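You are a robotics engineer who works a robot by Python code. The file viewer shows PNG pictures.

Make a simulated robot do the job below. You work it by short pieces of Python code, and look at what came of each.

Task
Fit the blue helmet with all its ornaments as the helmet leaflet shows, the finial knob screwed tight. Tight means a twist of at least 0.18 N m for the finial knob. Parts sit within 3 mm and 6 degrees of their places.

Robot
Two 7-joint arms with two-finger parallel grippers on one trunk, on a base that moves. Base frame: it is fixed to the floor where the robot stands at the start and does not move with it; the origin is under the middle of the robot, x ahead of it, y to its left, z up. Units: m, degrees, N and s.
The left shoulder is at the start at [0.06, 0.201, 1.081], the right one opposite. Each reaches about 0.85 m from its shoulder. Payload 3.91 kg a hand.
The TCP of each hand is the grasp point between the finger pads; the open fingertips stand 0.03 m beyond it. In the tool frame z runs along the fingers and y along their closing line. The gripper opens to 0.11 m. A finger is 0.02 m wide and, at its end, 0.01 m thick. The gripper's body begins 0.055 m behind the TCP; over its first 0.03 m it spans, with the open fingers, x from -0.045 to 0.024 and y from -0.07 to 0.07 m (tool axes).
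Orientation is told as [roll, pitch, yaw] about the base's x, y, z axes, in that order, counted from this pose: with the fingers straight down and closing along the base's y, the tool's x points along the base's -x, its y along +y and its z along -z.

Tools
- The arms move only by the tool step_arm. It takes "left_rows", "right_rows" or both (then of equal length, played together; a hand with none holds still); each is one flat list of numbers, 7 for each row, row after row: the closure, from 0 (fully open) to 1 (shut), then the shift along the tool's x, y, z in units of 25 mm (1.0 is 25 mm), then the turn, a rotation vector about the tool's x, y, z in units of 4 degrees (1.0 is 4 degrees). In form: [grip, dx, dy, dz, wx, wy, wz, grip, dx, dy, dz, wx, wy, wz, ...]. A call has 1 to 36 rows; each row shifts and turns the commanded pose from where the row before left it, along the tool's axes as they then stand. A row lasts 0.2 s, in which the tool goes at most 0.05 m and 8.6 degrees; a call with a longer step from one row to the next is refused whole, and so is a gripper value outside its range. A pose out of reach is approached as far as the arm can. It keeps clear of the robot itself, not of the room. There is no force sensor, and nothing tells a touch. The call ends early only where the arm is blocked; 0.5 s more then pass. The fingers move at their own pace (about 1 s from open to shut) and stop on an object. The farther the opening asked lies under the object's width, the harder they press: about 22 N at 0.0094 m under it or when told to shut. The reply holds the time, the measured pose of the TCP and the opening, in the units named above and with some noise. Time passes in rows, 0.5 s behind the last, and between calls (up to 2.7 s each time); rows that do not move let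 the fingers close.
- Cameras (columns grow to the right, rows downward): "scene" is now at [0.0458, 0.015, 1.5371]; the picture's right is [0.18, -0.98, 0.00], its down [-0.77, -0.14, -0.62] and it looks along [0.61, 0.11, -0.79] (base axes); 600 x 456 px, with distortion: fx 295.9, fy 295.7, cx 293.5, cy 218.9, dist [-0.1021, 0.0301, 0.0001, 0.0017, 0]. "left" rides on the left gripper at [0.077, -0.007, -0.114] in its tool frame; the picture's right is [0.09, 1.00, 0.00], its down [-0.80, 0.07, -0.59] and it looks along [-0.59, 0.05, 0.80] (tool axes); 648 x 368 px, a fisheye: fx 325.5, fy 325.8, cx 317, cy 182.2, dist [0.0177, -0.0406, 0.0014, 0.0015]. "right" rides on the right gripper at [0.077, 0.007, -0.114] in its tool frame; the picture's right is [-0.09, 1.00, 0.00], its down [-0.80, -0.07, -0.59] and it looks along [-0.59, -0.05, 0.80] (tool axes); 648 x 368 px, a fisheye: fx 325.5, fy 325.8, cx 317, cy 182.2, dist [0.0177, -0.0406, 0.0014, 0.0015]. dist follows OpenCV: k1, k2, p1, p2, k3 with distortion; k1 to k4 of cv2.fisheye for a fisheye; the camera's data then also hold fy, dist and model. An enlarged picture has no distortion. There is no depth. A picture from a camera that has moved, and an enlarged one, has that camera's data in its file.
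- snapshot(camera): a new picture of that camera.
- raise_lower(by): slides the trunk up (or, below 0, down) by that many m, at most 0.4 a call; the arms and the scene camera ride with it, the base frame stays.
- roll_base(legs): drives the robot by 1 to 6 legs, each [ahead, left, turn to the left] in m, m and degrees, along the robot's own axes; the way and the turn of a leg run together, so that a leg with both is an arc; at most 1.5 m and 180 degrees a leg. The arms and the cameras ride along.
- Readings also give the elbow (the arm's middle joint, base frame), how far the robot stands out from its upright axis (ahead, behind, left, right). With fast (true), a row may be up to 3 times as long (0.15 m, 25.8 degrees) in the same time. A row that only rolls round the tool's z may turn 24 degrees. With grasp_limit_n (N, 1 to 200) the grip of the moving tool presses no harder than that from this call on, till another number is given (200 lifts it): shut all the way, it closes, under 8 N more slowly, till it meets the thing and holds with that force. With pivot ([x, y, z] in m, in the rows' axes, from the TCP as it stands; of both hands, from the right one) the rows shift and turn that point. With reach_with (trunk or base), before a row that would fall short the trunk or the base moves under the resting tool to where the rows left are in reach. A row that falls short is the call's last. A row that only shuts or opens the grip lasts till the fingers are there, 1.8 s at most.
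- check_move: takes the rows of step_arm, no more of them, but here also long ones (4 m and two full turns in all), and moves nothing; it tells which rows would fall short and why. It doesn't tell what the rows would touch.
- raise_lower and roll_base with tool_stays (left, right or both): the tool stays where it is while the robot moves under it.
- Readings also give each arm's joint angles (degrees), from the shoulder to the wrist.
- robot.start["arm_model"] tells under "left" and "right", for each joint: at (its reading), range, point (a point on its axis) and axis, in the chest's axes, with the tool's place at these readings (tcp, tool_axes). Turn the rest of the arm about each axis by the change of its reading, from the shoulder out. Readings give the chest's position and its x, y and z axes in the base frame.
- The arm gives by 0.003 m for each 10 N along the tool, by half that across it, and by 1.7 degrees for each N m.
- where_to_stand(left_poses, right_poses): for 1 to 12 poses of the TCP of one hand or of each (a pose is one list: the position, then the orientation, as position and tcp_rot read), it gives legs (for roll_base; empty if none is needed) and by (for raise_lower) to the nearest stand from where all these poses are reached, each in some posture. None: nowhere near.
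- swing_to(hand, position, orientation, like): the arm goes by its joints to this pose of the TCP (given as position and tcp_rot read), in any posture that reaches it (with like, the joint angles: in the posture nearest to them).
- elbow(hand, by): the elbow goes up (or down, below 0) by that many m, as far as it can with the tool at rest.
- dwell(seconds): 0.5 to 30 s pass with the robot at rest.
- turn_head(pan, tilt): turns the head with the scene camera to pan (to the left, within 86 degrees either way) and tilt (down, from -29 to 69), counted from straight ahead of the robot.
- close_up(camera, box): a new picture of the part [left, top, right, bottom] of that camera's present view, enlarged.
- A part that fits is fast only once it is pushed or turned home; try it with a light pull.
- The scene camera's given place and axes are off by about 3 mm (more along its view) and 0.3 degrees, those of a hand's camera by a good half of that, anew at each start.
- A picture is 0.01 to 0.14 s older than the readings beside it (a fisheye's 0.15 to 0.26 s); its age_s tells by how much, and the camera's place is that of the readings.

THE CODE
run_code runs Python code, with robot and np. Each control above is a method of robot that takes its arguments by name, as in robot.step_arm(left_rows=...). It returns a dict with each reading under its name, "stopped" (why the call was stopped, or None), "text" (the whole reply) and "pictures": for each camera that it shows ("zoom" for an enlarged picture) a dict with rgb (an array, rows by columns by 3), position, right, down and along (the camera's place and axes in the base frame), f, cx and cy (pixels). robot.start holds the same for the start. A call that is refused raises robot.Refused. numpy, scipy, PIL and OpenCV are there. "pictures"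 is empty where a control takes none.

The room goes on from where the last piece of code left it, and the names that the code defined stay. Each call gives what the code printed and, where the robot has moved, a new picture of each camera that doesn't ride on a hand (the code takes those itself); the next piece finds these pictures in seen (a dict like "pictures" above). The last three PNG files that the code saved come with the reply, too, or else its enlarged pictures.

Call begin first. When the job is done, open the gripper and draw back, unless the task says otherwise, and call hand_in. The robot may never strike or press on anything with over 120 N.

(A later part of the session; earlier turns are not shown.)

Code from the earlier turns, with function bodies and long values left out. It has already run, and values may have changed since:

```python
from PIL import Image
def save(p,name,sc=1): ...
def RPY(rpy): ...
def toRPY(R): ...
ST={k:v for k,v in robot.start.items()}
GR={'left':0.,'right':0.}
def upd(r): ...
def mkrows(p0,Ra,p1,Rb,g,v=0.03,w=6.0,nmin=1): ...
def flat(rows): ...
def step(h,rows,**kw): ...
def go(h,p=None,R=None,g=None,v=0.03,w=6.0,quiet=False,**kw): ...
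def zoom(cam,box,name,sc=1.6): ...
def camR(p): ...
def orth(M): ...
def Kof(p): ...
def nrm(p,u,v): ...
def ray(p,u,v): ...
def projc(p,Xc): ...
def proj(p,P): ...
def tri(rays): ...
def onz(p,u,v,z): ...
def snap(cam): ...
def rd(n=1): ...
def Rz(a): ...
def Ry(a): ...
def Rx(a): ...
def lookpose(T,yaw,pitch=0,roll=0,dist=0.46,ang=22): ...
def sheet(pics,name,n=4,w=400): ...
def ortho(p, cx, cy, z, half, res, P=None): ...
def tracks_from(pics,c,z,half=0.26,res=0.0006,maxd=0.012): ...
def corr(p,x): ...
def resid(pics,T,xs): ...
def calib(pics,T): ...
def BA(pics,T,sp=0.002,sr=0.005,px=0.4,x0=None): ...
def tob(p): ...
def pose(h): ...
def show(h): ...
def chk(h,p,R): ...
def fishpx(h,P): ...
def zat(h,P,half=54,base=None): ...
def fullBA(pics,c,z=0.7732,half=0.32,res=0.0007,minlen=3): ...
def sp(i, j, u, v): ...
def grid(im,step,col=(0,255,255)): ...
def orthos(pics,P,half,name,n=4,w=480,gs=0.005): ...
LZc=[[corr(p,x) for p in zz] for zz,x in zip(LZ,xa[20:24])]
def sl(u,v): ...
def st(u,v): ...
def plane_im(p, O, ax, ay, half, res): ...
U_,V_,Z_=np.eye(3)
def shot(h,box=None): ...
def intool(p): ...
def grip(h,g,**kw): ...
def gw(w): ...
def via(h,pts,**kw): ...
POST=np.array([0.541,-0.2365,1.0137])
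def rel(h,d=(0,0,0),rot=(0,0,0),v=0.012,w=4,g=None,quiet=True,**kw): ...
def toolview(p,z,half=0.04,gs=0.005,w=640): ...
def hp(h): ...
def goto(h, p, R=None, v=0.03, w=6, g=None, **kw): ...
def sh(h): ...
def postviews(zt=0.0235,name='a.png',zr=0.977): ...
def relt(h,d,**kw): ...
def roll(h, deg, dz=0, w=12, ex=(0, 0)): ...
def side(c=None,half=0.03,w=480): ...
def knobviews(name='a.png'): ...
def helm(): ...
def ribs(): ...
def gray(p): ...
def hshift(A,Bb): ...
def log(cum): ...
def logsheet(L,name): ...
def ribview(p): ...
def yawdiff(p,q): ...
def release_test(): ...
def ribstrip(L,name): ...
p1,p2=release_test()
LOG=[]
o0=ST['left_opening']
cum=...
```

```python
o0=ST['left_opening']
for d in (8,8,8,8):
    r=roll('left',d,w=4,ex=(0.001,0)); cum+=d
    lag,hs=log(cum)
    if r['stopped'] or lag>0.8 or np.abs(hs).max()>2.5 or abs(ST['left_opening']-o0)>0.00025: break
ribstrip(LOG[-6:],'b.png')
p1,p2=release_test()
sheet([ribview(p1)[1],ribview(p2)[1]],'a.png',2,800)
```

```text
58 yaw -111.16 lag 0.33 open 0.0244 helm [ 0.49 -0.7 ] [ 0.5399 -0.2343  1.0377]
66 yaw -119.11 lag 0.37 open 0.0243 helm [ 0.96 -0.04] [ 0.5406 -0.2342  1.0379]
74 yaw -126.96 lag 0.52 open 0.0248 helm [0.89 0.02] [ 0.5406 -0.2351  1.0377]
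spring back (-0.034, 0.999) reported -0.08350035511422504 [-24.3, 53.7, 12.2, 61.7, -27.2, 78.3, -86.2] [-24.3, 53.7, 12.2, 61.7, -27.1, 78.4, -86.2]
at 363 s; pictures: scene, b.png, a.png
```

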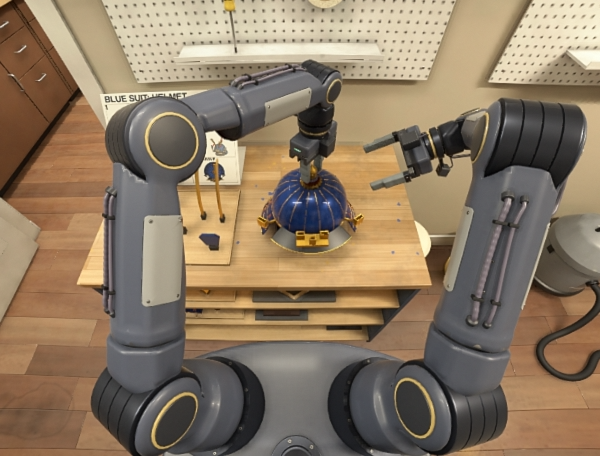

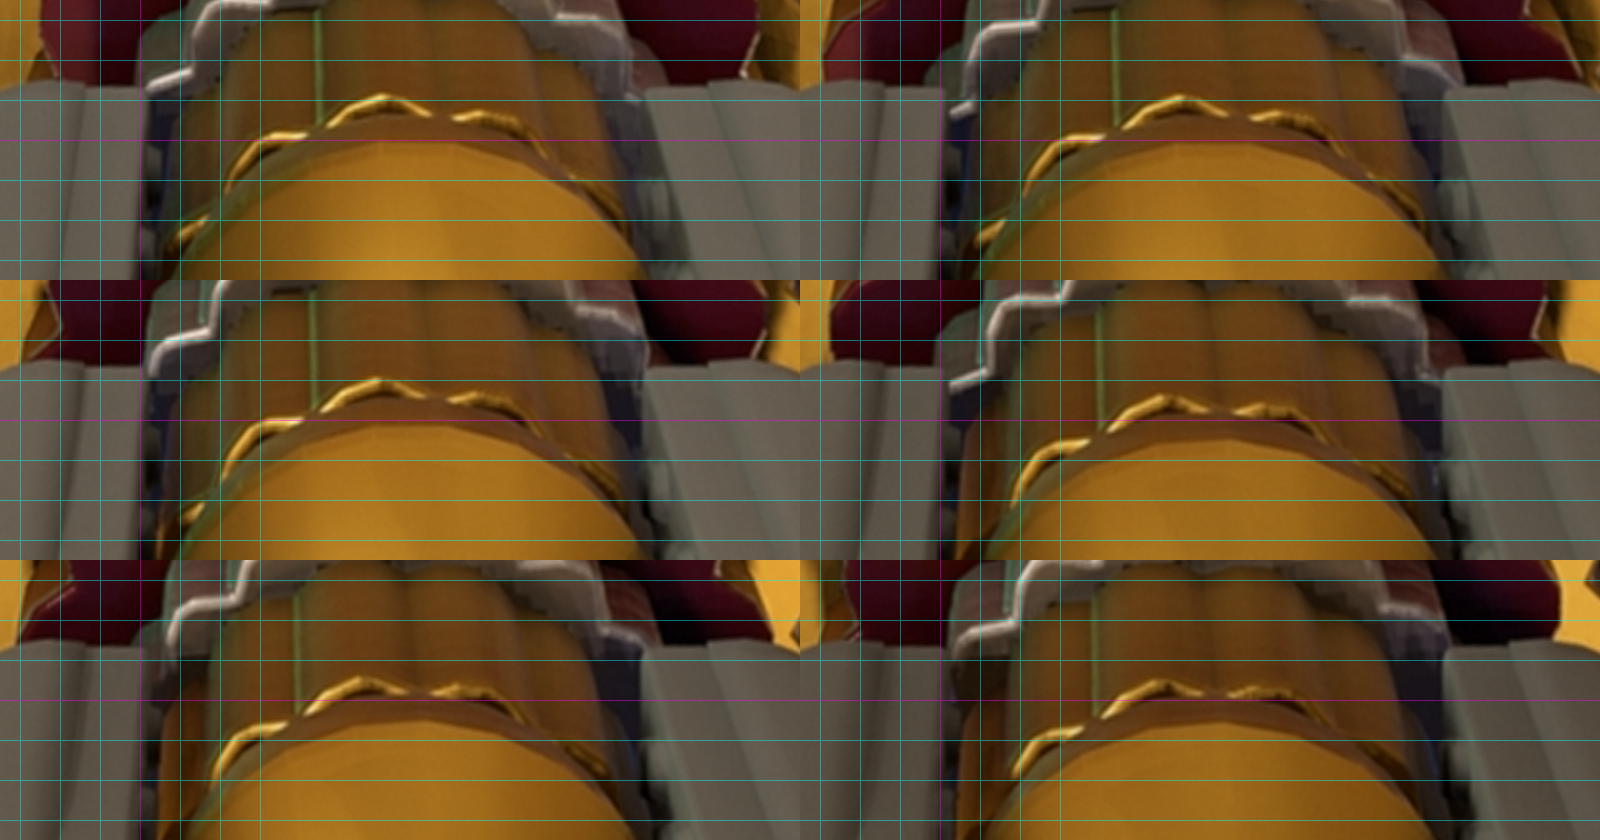

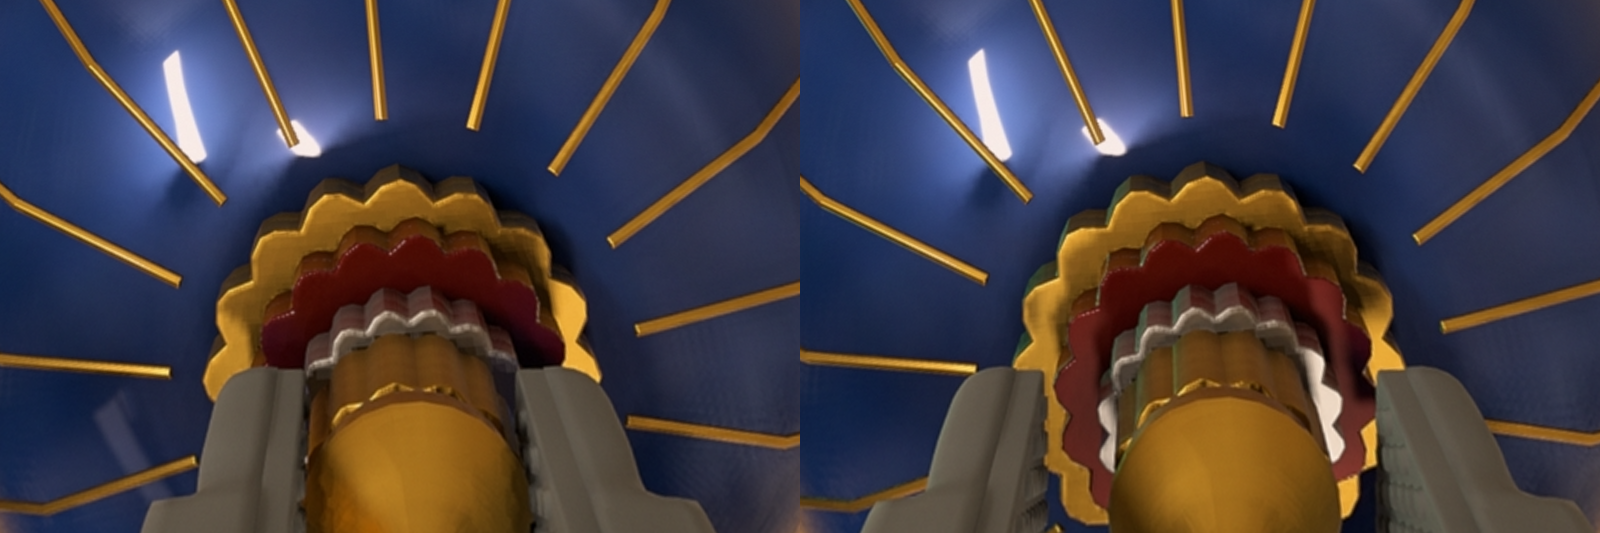

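```python
roll('left',-128,w=20,ex=(0.0005,0)); rd(); sh('left')
a=shot('left',[230,30,410,190])
sheet([side(),toolview(a,0.019,0.03,w=480)],'a.png',2,640)
```

```text
left hp [ 0.5418 -0.2357  1.0372] [-0.04  0.36  0.39] open 0.0396 q7 29.7 t 365.7
at 366 s; pictures: scene, a.png
```

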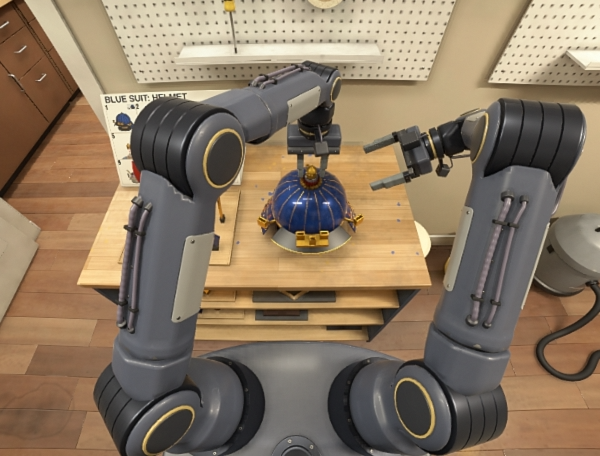

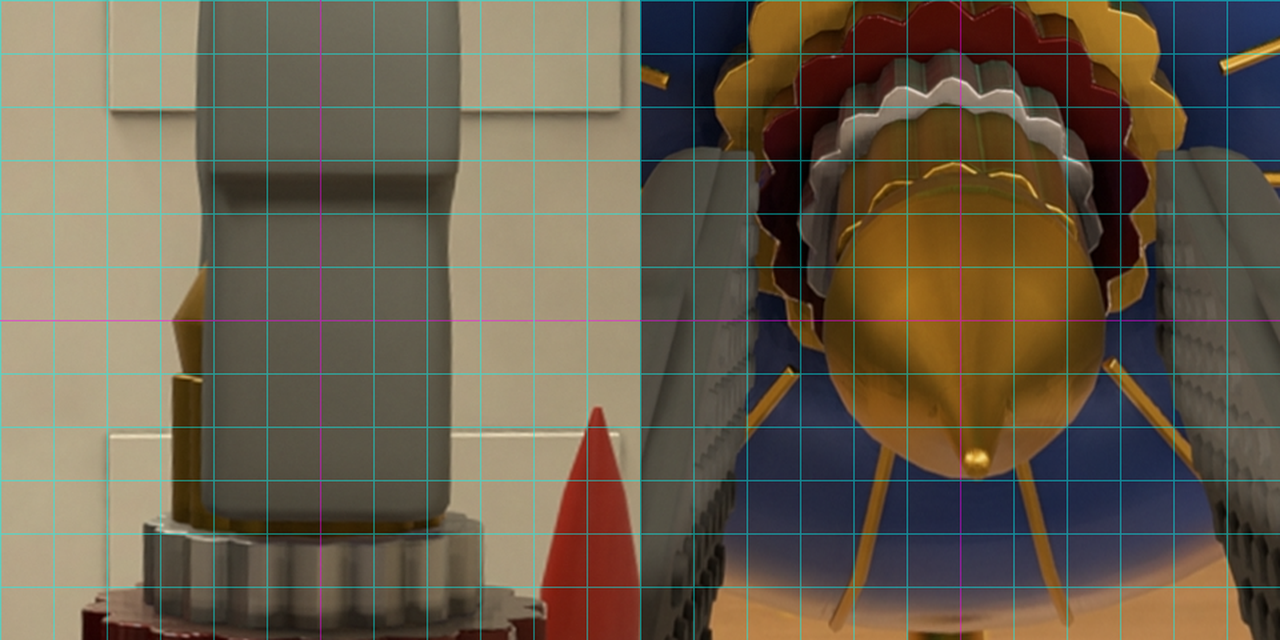

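```python
grip('left',1.0)
LOG=[];cum=0; log(cum)
for d in (6,)*7:
    r=roll('left',d,w=3,ex=(0.0005,0)); cum+=d
    lag,hs=log(cum)
    if r['stopped'] or lag>1.0 or np.abs(hs).max()>2.5: break
ribstrip(LOG[-8:],'b.png')
```

```text
0 yaw 0.40 lag 0.00 open 0.0248 helm [ 0.41 -0.47] [ 0.542  -0.2356  1.0375]
6 yaw -5.08 lag 0.53 open 0.0249 helm [ 0.39 -0.37] [ 0.5412 -0.2354  1.0384]
12 yaw -11.02 lag 0.58 open 0.0249 helm [ 0.25 -0.82] [ 0.5423 -0.235   1.0375]
18 yaw -17.13 lag 0.47 open 0.0249 helm [ 0.55 -0.24] [ 0.5421 -0.2355  1.0361]
24 yaw -23.07 lag 0.53 open 0.0249 helm [ 0.55 -0.49] [ 0.541  -0.2349  1.0361]
30 yaw -29.16 lag 0.44 open 0.0243 helm [0.85 0.05] [ 0.5424 -0.2351  1.0378]
36 yaw -34.97 lag 0.63 open 0.0244 helm [ 0.35 -0.28] [ 0.5414 -0.2349  1.0379]
42 yaw -41.31 lag 0.29 open 0.0244 helm [0.8  0.22] [ 0.5423 -0.2353  1.0383]
at 375 s; pictures: scene, b.png
```

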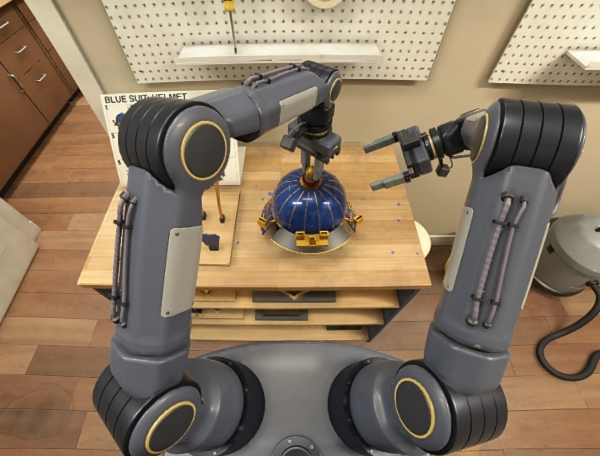

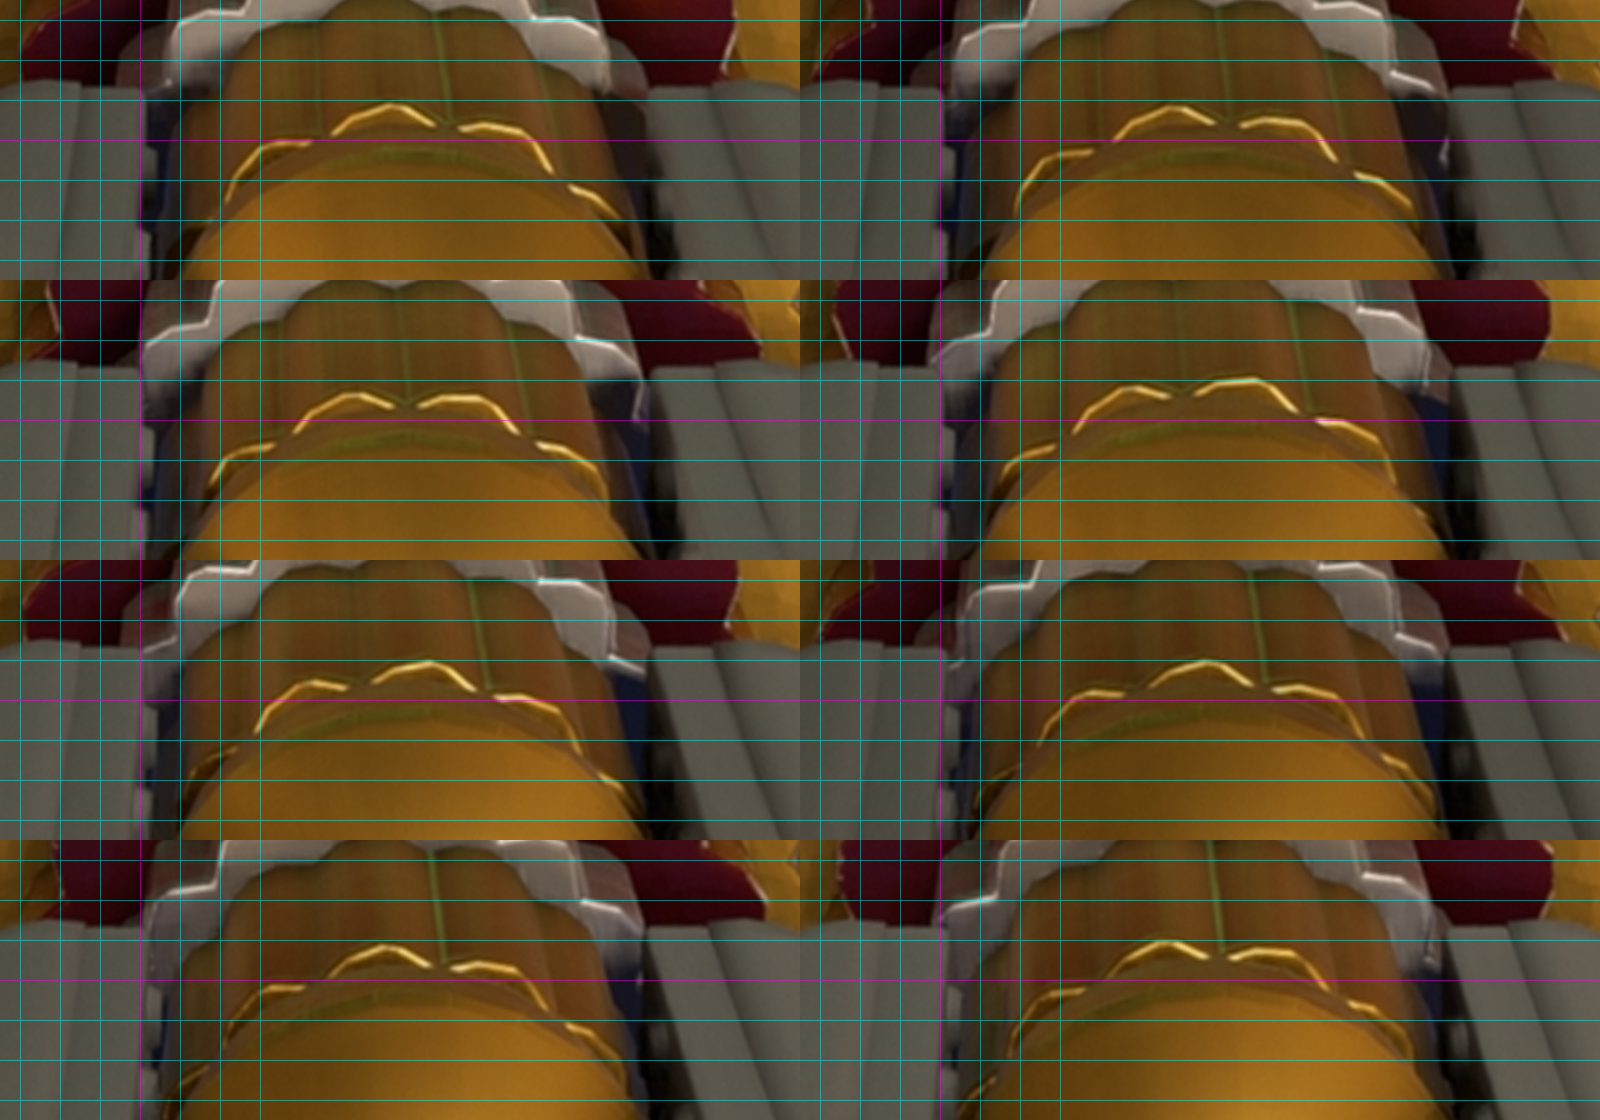

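```python
n0=len(LOG)-1
for d in (7.5,)*7:
    r=roll('left',d,w=2.5,ex=(0.0005,0)); cum+=d
    lag,hs=log(cum)
    if r['stopped'] or lag>1.2 or np.abs(hs).max()>2.5: break
ribstrip(LOG[n0:],'b.png')
sheet([grid(plane_im(l['b'],POST+[0,0,-0.005],U_,Z_,(0.02,0.012),0.0001),50) for l in LOG[n0:]],'a.png',4,480)
```

```text
49.5 yaw -48.48 lag 0.62 open 0.0248 helm [ 0.25 -0.04] [ 0.5412 -0.2352  1.0371]
57.0 yaw -56.04 lag 0.56 open 0.025 helm [ 0.44 -0.54] [ 0.5405 -0.2347  1.0376]
64.5 yaw -63.52 lag 0.58 open 0.0249 helm [ 0.37 -0.13] [ 0.5422 -0.2365  1.0369]
72.0 yaw -71.13 lag 0.47 open 0.0253 helm [ 0.21 -0.27] [ 0.541  -0.2348  1.0381]
79.5 yaw -78.72 lag 0.38 open 0.0247 helm [ 0.53 -0.72] [ 0.54   -0.2344  1.0367]
87.0 yaw -86.22 lag 0.38 open 0.0246 helm [ 0.41 -0.2 ] [ 0.5418 -0.235   1.0378]
94.5 yaw -93.36 lag 0.74 open 0.0246 helm [ 0.4  -0.25] [ 0.5407 -0.2355  1.0373]
at 384 s; pictures: scene, b.png, a.png
```

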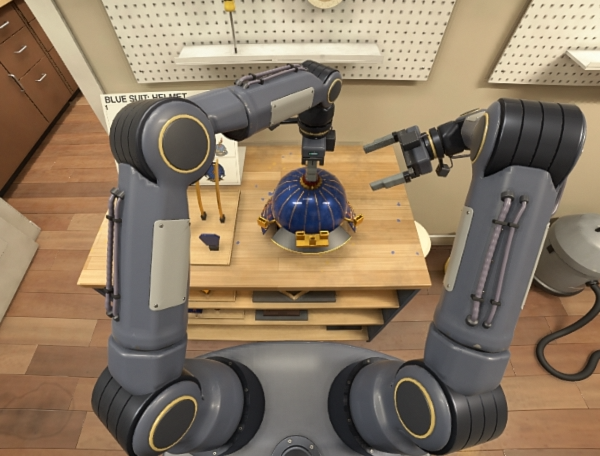

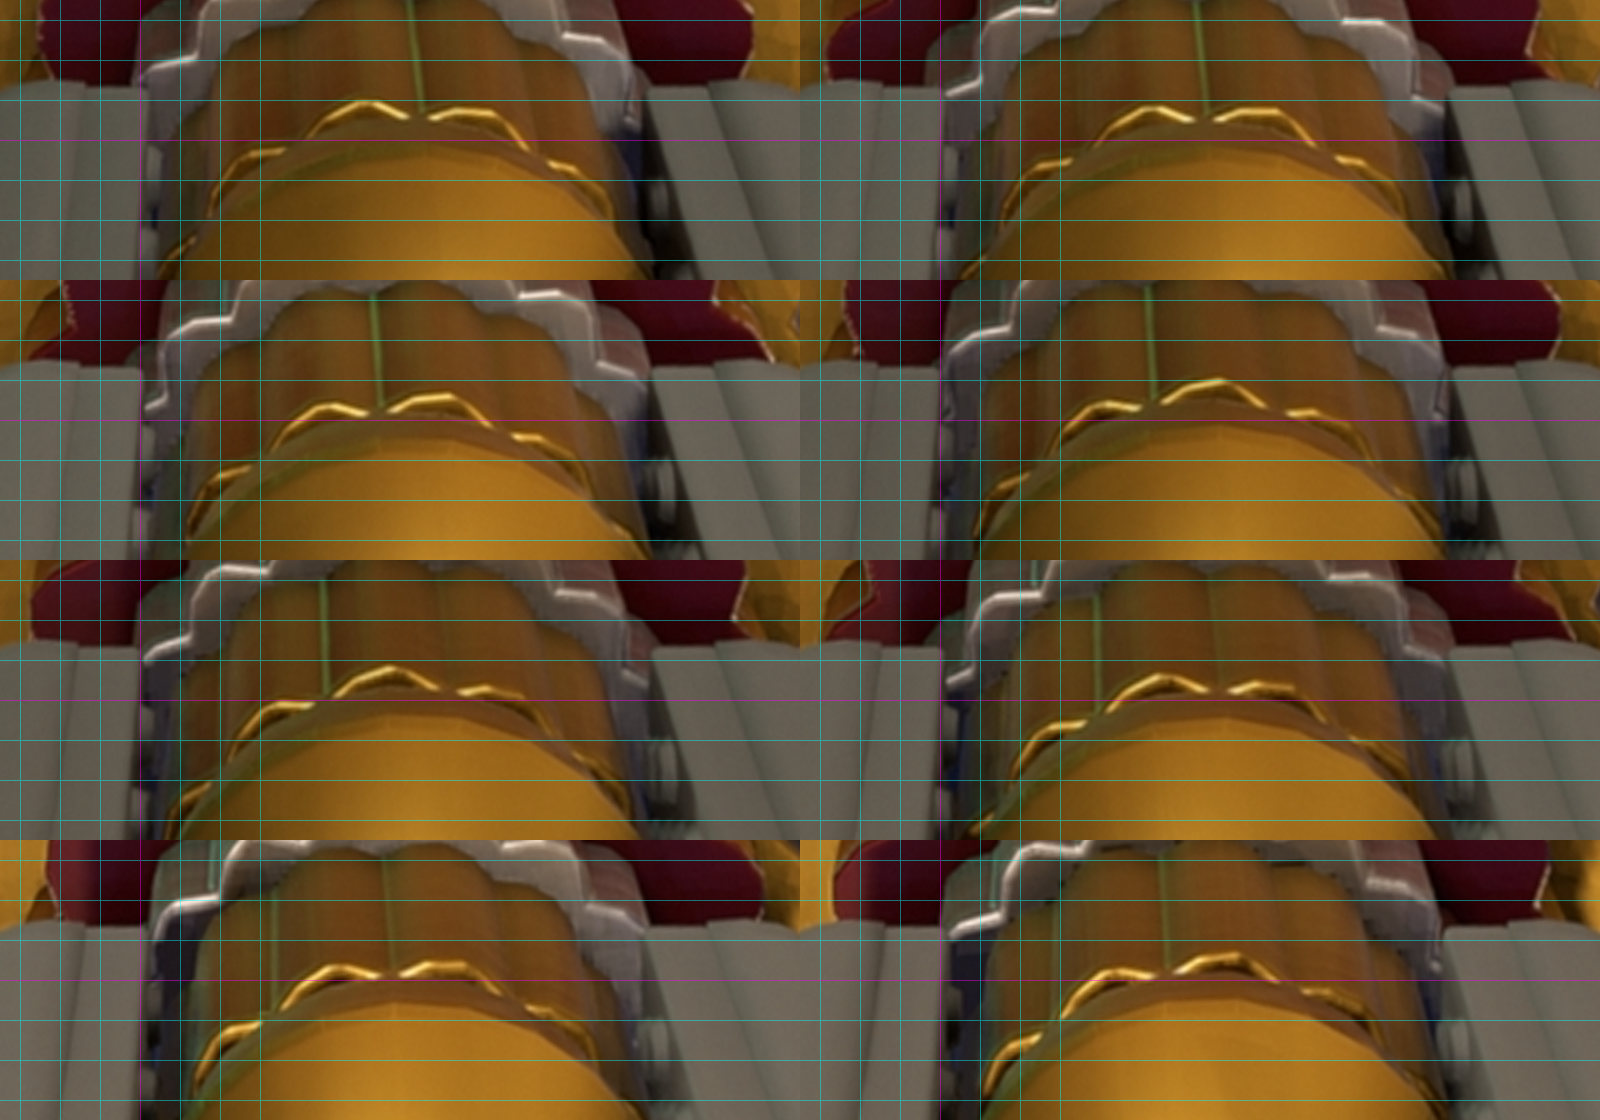

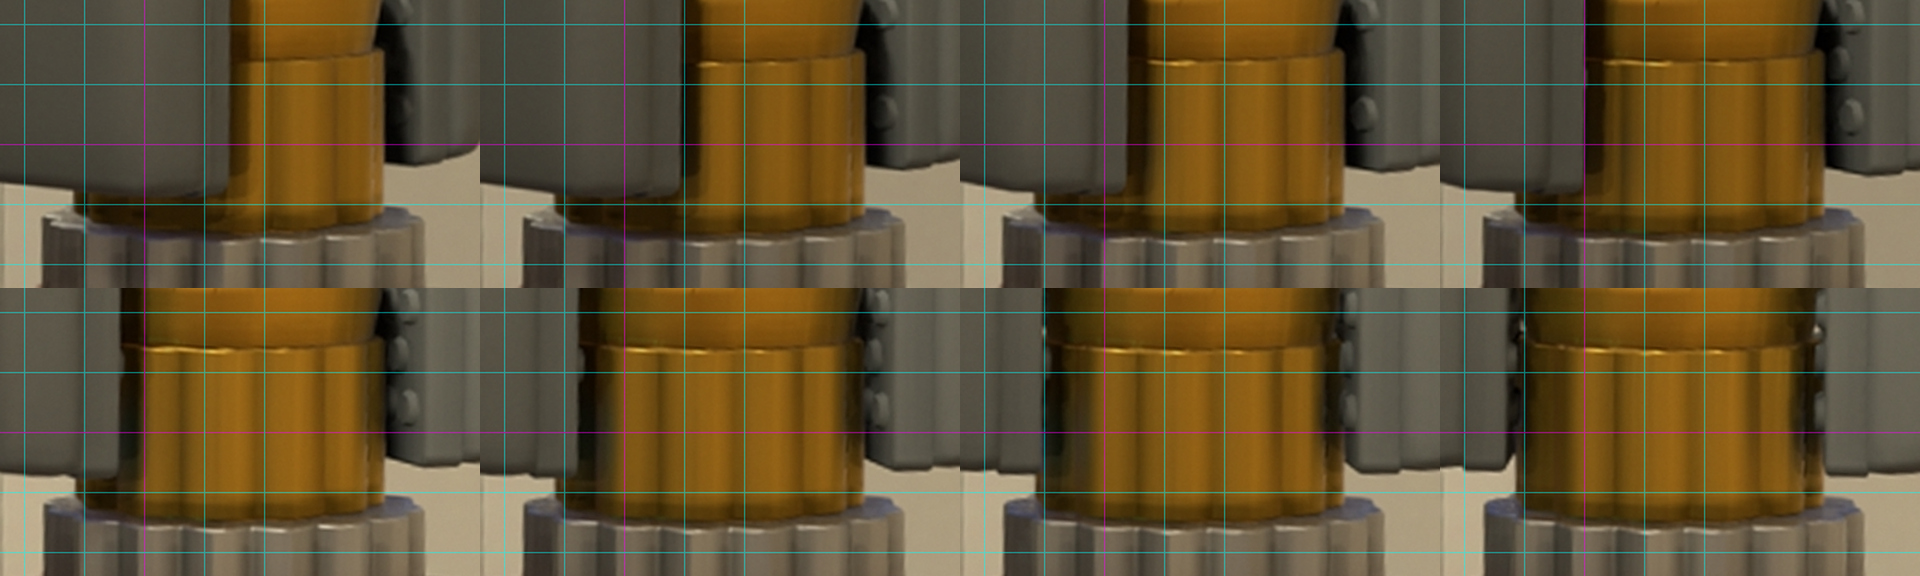

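```python
grip('left',gw(0.045))
log(cum)
for d in (7.5,)*6:
    r=roll('left',d,w=2.5,ex=(0.0005,0)); cum+=d
    lag,hs=log(cum)
rel('left',[0,0,0.06]); rd()
Image.fromarray(side(POST+[0,0,-0.003],0.04,640)).save('a.png')
```

```text
94.5 yaw -93.81 lag 0.29 open 0.0452 helm [ 0.57 -0.5 ] [ 0.5408 -0.2336  1.037 ]
102.0 yaw -101.46 lag 0.15 open 0.0452 helm [ 0.45 -0.44] [ 0.5421 -0.2347  1.0362]
109.5 yaw -108.66 lag 0.44 open 0.0452 helm [ 0.59 -0.47] [ 0.542  -0.2346  1.0375]
117.0 yaw -116.43 lag 0.17 open 0.0452 helm [ 0.52 -0.64] [ 0.5427 -0.2339  1.0383]
124.5 yaw -123.68 lag 0.42 open 0.0452 helm [ 0.54 -0.53] [ 0.5419 -0.2336  1.0367]
132.0 yaw -131.27 lag 0.33 open 0.0452 helm [ 0.51 -0.64] [ 0.543  -0.2351  1.0366]
139.5 yaw -138.61 lag 0.49 open 0.0452 helm [ 0.49 -0.5 ] [ 0.5418 -0.2344  1.0369]
at 396 s; pictures: scene, a.png
```

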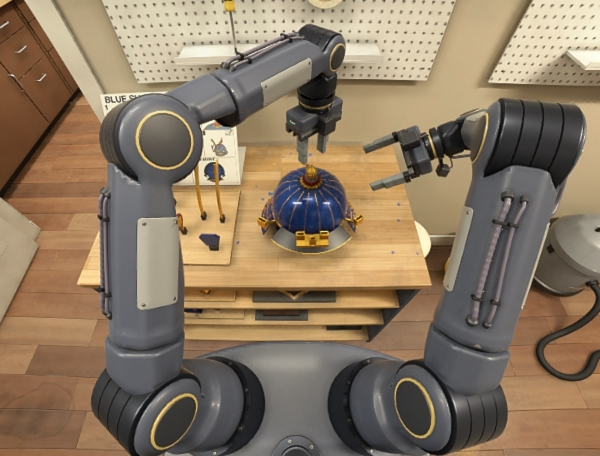

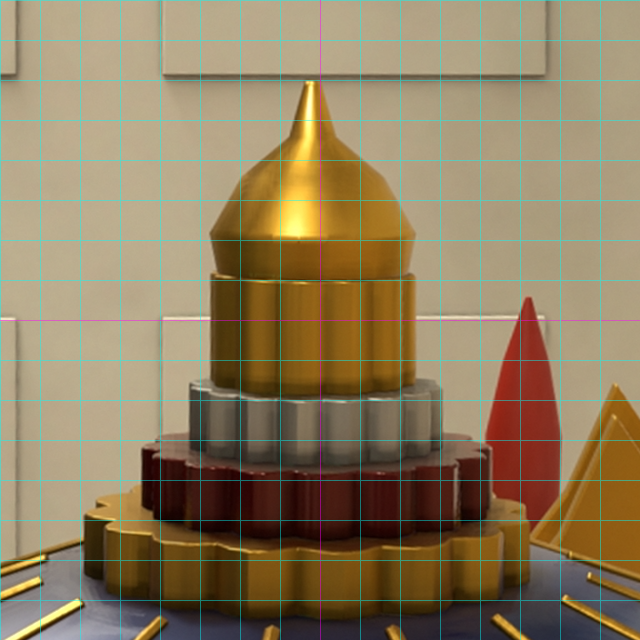

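```python
LOADED=LOG[:15]; UNL0=LOG[15:]
roll('left',-139.5,w=20,ex=(0.0005,0)); rel('left',[0,0,-0.06]); rd()
LOG=[];cum=0; log(cum)
for d in (6,)*7+(7.5,)*7:
    r=roll('left',d,w=3 if d==6 else 2.5,ex=(0.0005,0)); cum+=d
    log(cum)
UNL=LOG
print([ (l['cum'],yawdiff(l['a'],u['a']),round(l['yaw']-u['yaw'],2)) for l,u in zip(LOADED,UNL)])
print('release',yawdiff(LOADED[-1]['a'],UNL0[0]['a']), 'repeat',yawdiff(UNL0[0]['a'],UNL[-1]['a']))
print('sign check (6 deg cw)',[(l['q'][6],u['q'][6]) for l,u in zip(LOADED,UNL)])
sheet([ribview(LOADED[3]['a'])[1],ribview(UNL[3]['a'])[1]],'a.png',2,800)
```

```text
0 yaw 0.57 lag 0.00 open 0.0452 helm [ 0.5  -0.38] [ 0.5433 -0.2351  1.0372]
6 yaw -5.37 lag 0.06 open 0.0452 helm [ 0.49 -0.66] [ 0.5431 -0.2349  1.0363]
12 yaw -11.33 lag 0.10 open 0.0452 helm [ 0.5  -0.65] [ 0.5428 -0.2337  1.0364]
18 yaw -17.23 lag 0.20 open 0.0452 helm [ 0.51 -0.38] [ 0.5426 -0.2353  1.0359]
24 yaw -23.10 lag 0.33 open 0.0452 helm [ 0.54 -0.24] [ 0.5426 -0.2342  1.0363]
30 yaw -29.56 lag -0.13 open 0.0452 helm [ 0.54 -0.28] [ 0.5423 -0.2347  1.0361]
36 yaw -35.25 lag 0.18 open 0.0452 helm [ 0.43 -0.17] [ 0.5423 -0.234   1.0368]
42 yaw -41.13 lag 0.30 open 0.0452 helm [ 0.54 -0.46] [ 0.5419 -0.2335  1.0374]
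49.5 yaw -48.73 lag 0.20 open 0.0452 helm [ 0.55 -0.62] [ 0.543  -0.2341  1.0365]
57.0 yaw -56.14 lag 0.29 open 0.0452 helm [ 0.53 -0.34] [ 0.5417 -0.2358  1.0383]
64.5 yaw -63.82 lag 0.11 open 0.0452 helm [ 0.47 -0.61] [ 0.5423 -0.2342  1.0371]
72.0 yaw -71.23 lag 0.20 open 0.0452 helm [ 0.54 -0.43] [ 0.5419 -0.2341  1.0376]
79.5 yaw -78.54 lag 0.40 open 0.0452 helm [ 0.5  -0.47] [ 0.5421 -0.2332  1.0377]
87.0 yaw -86.32 lag 0.11 open 0.0452 helm [ 0.54 -0.49] [ 0.542  -0.2335  1.0373]
94.5 yaw -93.76 lag 0.17 open 0.0452 helm [ 0.51 -0.52] [ 0.5418 -0.2329  1.0379]
[(0, (0.104, 0.997), np.float64(-0.17)), (6, (-0.312, 0.994), np.float64(0.29)), (12, (-0.389, 0.996), np.float64(0.31)), (18, (-0.11, 0.996), np.float64(0.1)), (24, (-0.059, 0.993), np.float64(0.03)), (30, (-0.483, 0.995), np.float64(0.4)), (36, (-0.32, 0.993), np.float64(0.28)), (42, (0.171, 0.995), np.float64(-0.18)), (49.5, (-0.165, 0.988), np.float64(0.25)), (57.0, (-0.183, 0.997), np.float64(0.1)), (64.5, (-0.379, 0.988), np.float64(0.3)), (72.0, (-0.363, 0.988), np.float64(0.1)), (79.5, (0.306, 0.989), np.float64(-0.19)), (87.0, (-0.137, 0.985), np.float64(0.1)), (94.5, (-0.387, 0.986), np.float64(0.4))]
release (-0.568, 0.997) repeat (0.189, 0.993)
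sign check (6 deg cw) [(29.7, 31.2), (24.8, 25.9), (19.4, 20.5), (13.9, 15.2), (8.5, 9.7), (3.0, 3.9), (-2.3, -1.2), (-8.0, -6.7), (-14.6, -13.6), (-21.4, -20.2), (-28.2, -27.3), (-35.2, -34.2), (-42.0, -40.9), (-48.9, -47.9), (-55.5, -54.8)]
at 419 s; pictures: scene, a.png
```

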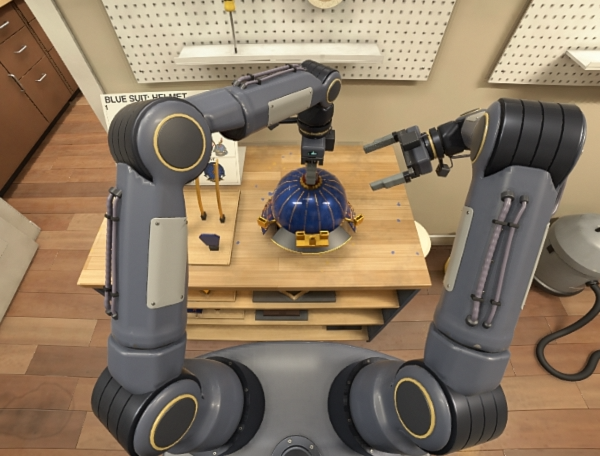

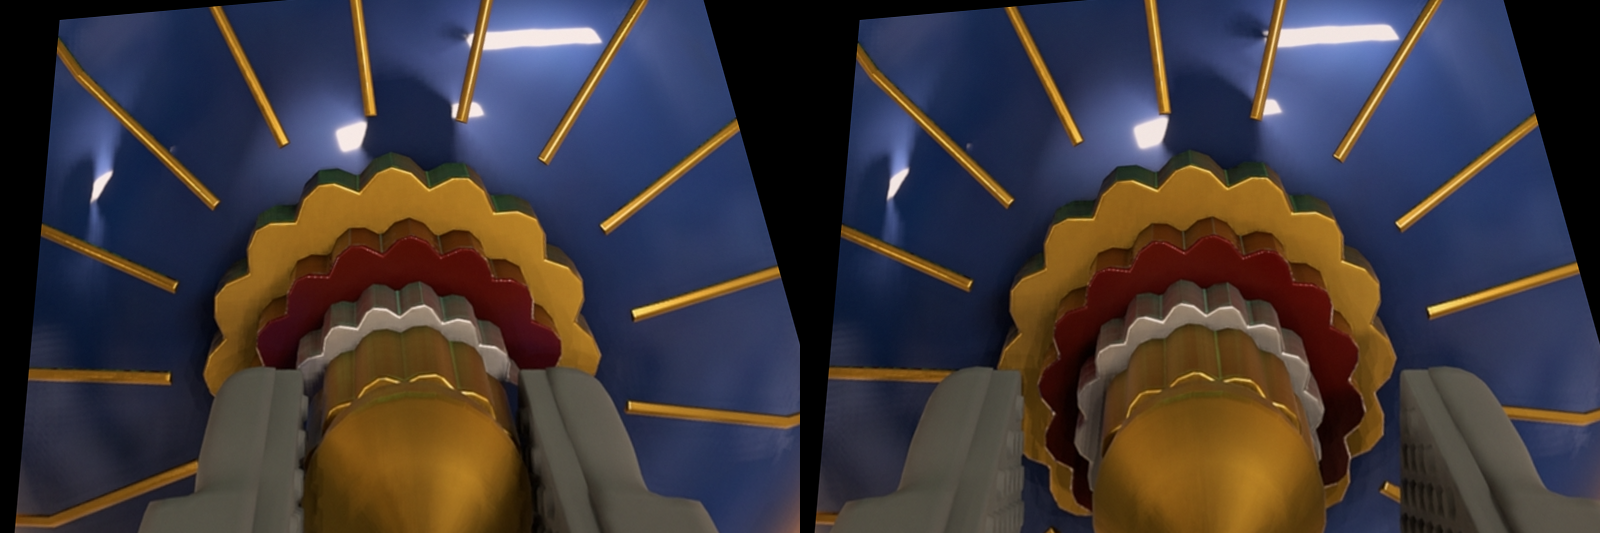

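```python
relt('left',[0.0,-0.0008,0]); rd()
K0=zat('right',POST,54); res=[];Ks=[K0]
for d in (5,6,7,8,9):
    grip('left',1.0); roll('left',d,w=3,ex=(0.0005,0))
    p1,p2=release_test(); Ks.append(zat('right',POST,54))
    roll('left',-d+1.5,w=4,ex=(0.0005,0))
sheet([grid(plane_im(k,POST+[0,0,-0.005],U_,Z_,0.015,0.00005),100) for k in Ks],'a.png',3,600)
```

```text
spring back (-0.636, 0.997) reported -0.6722262778414034 [-25.9, 53.7, 8.5, 61.6, -24.4, 77.7, -58.9] [-25.7, 53.5, 8.8, 61.7, -24.2, 77.4, -59.5]
spring back (-0.538, 0.998) reported -0.6893884933879377 [-25.6, 53.5, 9.1, 61.8, -24.7, 77.5, -61.3] [-25.5, 53.5, 9.2, 61.8, -24.8, 77.6, -61.8]
spring back (-0.559, 0.997) reported -0.5212075421781037 [-25.4, 53.6, 9.6, 61.8, -25.2, 77.5, -63.5] [-25.3, 53.6, 9.7, 61.7, -25.2, 77.7, -64.0]
spring back (-0.536, 0.997) reported -0.5632373122940493 [-25.1, 53.7, 10.0, 61.7, -25.5, 77.8, -65.8] [-25.1, 53.7, 10.1, 61.6, -25.6, 78.0, -66.3]
spring back (-0.538, 0.997) reported -0.7535671803325101 [-24.9, 53.7, 10.5, 61.6, -25.9, 78.0, -68.1] [-24.9, 53.9, 10.6, 61.4, -26.0, 78.1, -68.5]
at 441 s; pictures: scene, a.png
```

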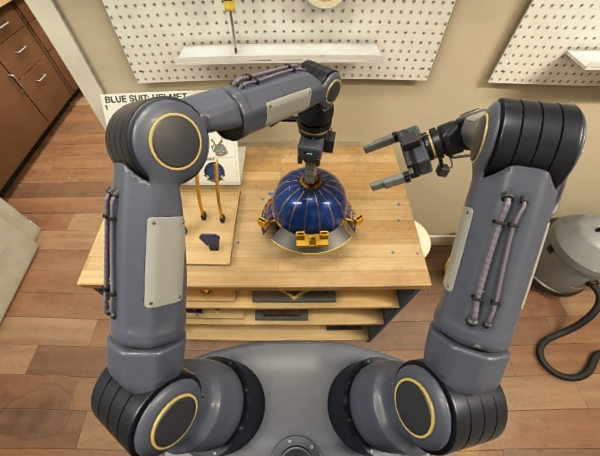

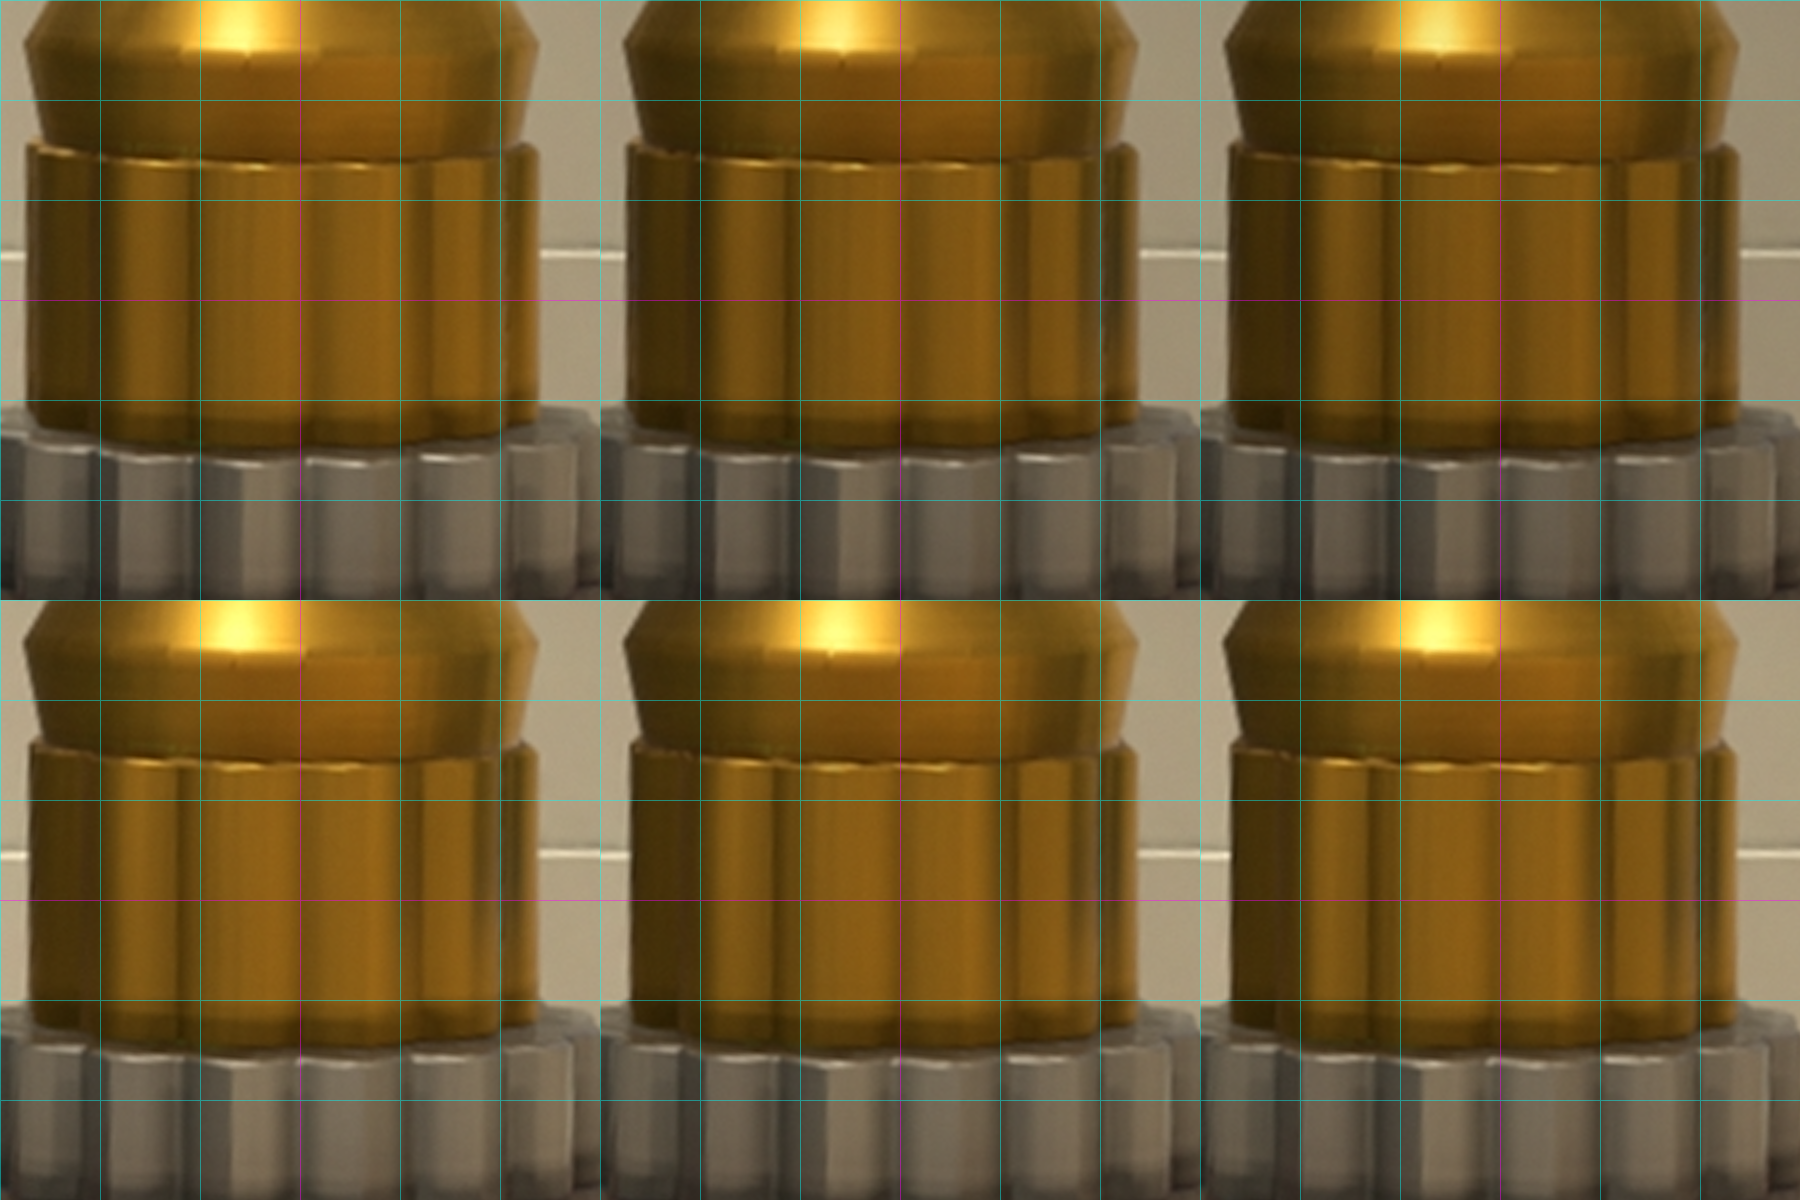

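```python
rel('left',[0,0,0.07]); 
via('left',[([0.45,-0.05,1.12],[0,0,-30]),([0.45,0.2665,1.05],[0,-25,0]),([0.48,0.2665,0.97],[0,-35,0])],w=8); rd(); sh('left')
a=zat('left',[0.627,0.2665,0.88],110)
p,R=lookpose([0.657,-0.233,0.93],80,-55,0,0.30,ang=25); print(p)
via('right',[([0.58,-0.42,1.04],R),(p,R)]); rd()
b=zat('right',[0.657,-0.233,0.92],54)
sheet([grid(plane_im(a,[0.627,0.2665,0.88],-V_,Z_,0.1,0.00025),40),grid(plane_im(b,[0.657,-0.233,0.92],U_,Z_,0.04,0.0001),50)],'a.png',2,800)
```

```text
left pos [ 0.449  -0.0487  1.1216] rpy [ -0.1   0.1 -30.1] open 0.0398 q [-23.3, 20.1, -5.8, 89.6, -17.5, 77.4, -7.7] t 444.7
left pos [0.4504 0.2675 1.0515] rpy [  0.6 -25.2  -0.1] open 0.0398 q [14.2, 11.0, -21.3, 97.5, 4.2, 40.1, -41.2] t 447.9
left pos [0.4806 0.2652 0.9704] rpy [ -0.1 -34.9   0.1] open 0.0398 q [31.4, 20.5, -6.8, 103.4, 29.1, 19.4, -67.8] t 449.0
left hp [0.4803 0.2639 0.971 ] [ -0.14 -34.85   0.16] open 0.0398 q7 -67.7 t 449.5
[ 0.6296 -0.3885  0.9798]
right pos [ 0.5802 -0.4194  1.0407] rpy [  0.1 -55.1  79.9] open 0.1101 q [-6.2, 47.1, -42.7, 71.6, 64.1, 88.0, -123.4] t 450.3
right pos [ 0.6292 -0.3897  0.9808] rpy [  0.1 -55.2  80. ] open 0.1101 q [-2.9, 58.5, -37.8, 61.3, 67.8, 83.8, -121.6] t 451.4
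at 452 s; pictures: scene, a.png
```

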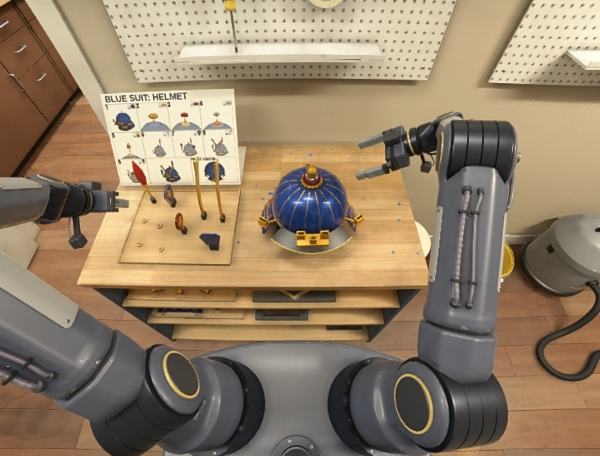

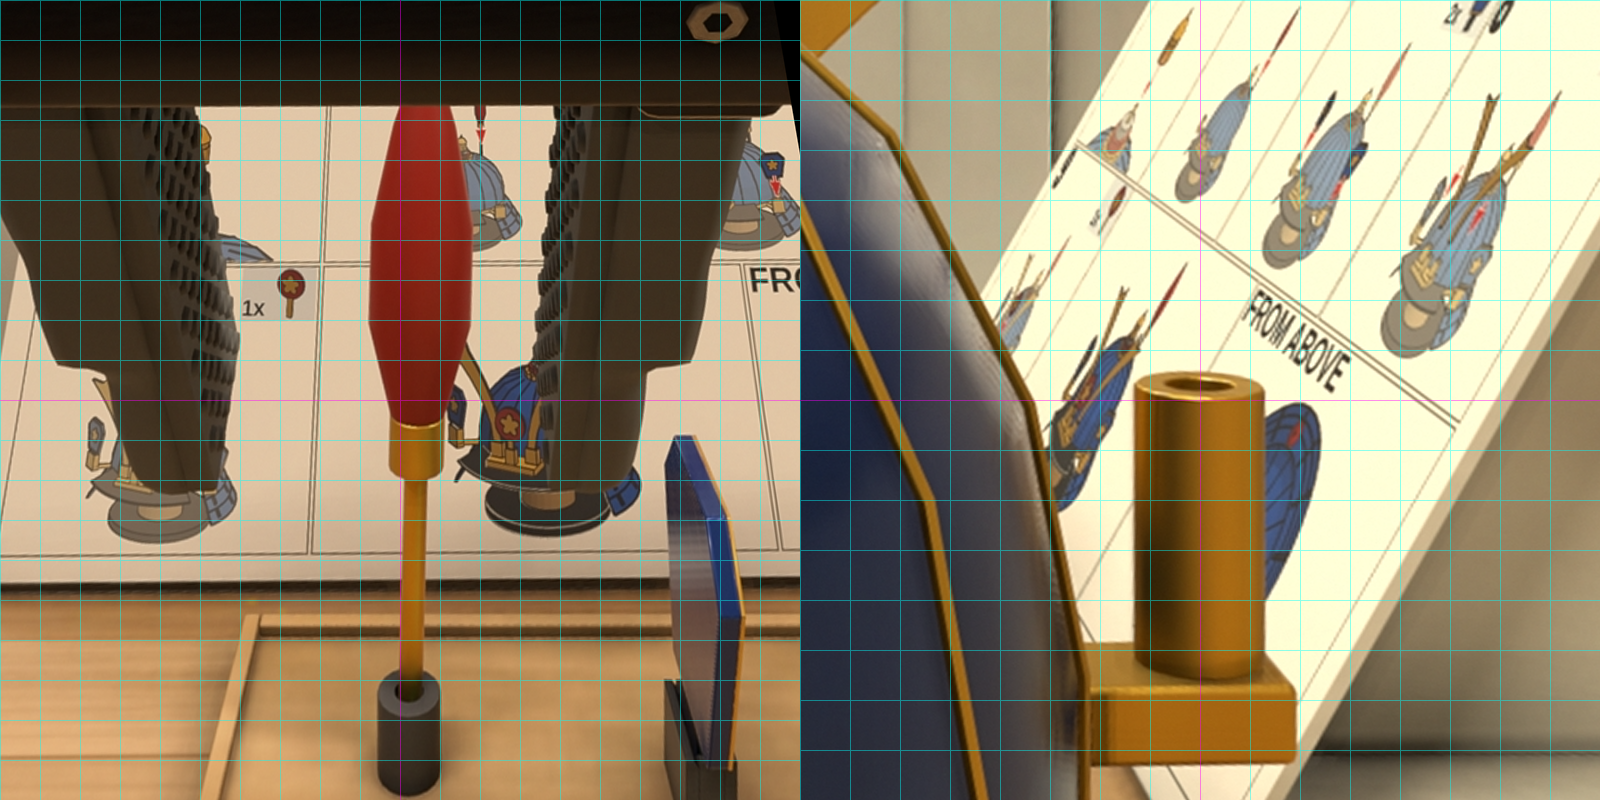

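```python
GR['left']=gw(0.05)
via('left',[([0.56,0.2635,1.02],[0,-15,0]),([0.605,0.2635,1.005],[0,-15,0])],w=6); rd(); sh('left')
a=zat('left',[0.627,0.2665,0.88],110)
p,R=hp('left')
save(a,'b.png')
print(chk('left',[0.628,0.2635,0.918],[0,-15,0])['text'])
s=zat('scene',[0.627,0.2665,0.88],50)
sheet([grid(plane_im(a,[0.627,0.2665,0.88],-V_,Z_,0.1,0.00025),40),grid(plane_im(s,[0.627,0.2665,0.88],np.array([0.62,-0.785,0]),Z_,0.1,0.00025),40),grid(plane_im(LZc[1][1],[0.627,0.264,0.88],U_,Z_,0.1,0.00025),40)],'a.png',3,640)
```

```text
left pos [0.56   0.2636 1.0198] rpy [ -0.6 -14.8  -0. ] open 0.0497 q [7.0, 35.0, -29.2, 69.4, 8.3, 56.3, -34.4] t 453.1
left pos [0.6038 0.2633 1.0034] rpy [  0.1 -15.2  -0.1] open 0.0497 q [8.8, 42.9, -27.8, 59.1, 9.5, 58.4, -32.4] t 453.9
left hp [0.6036 0.2626 1.0051] [  0.03 -15.35  -0.04] open 0.0497 q7 -32.5 t 454.4
every row is in reach
at 454 s; pictures: scene, b.png, a.png
```

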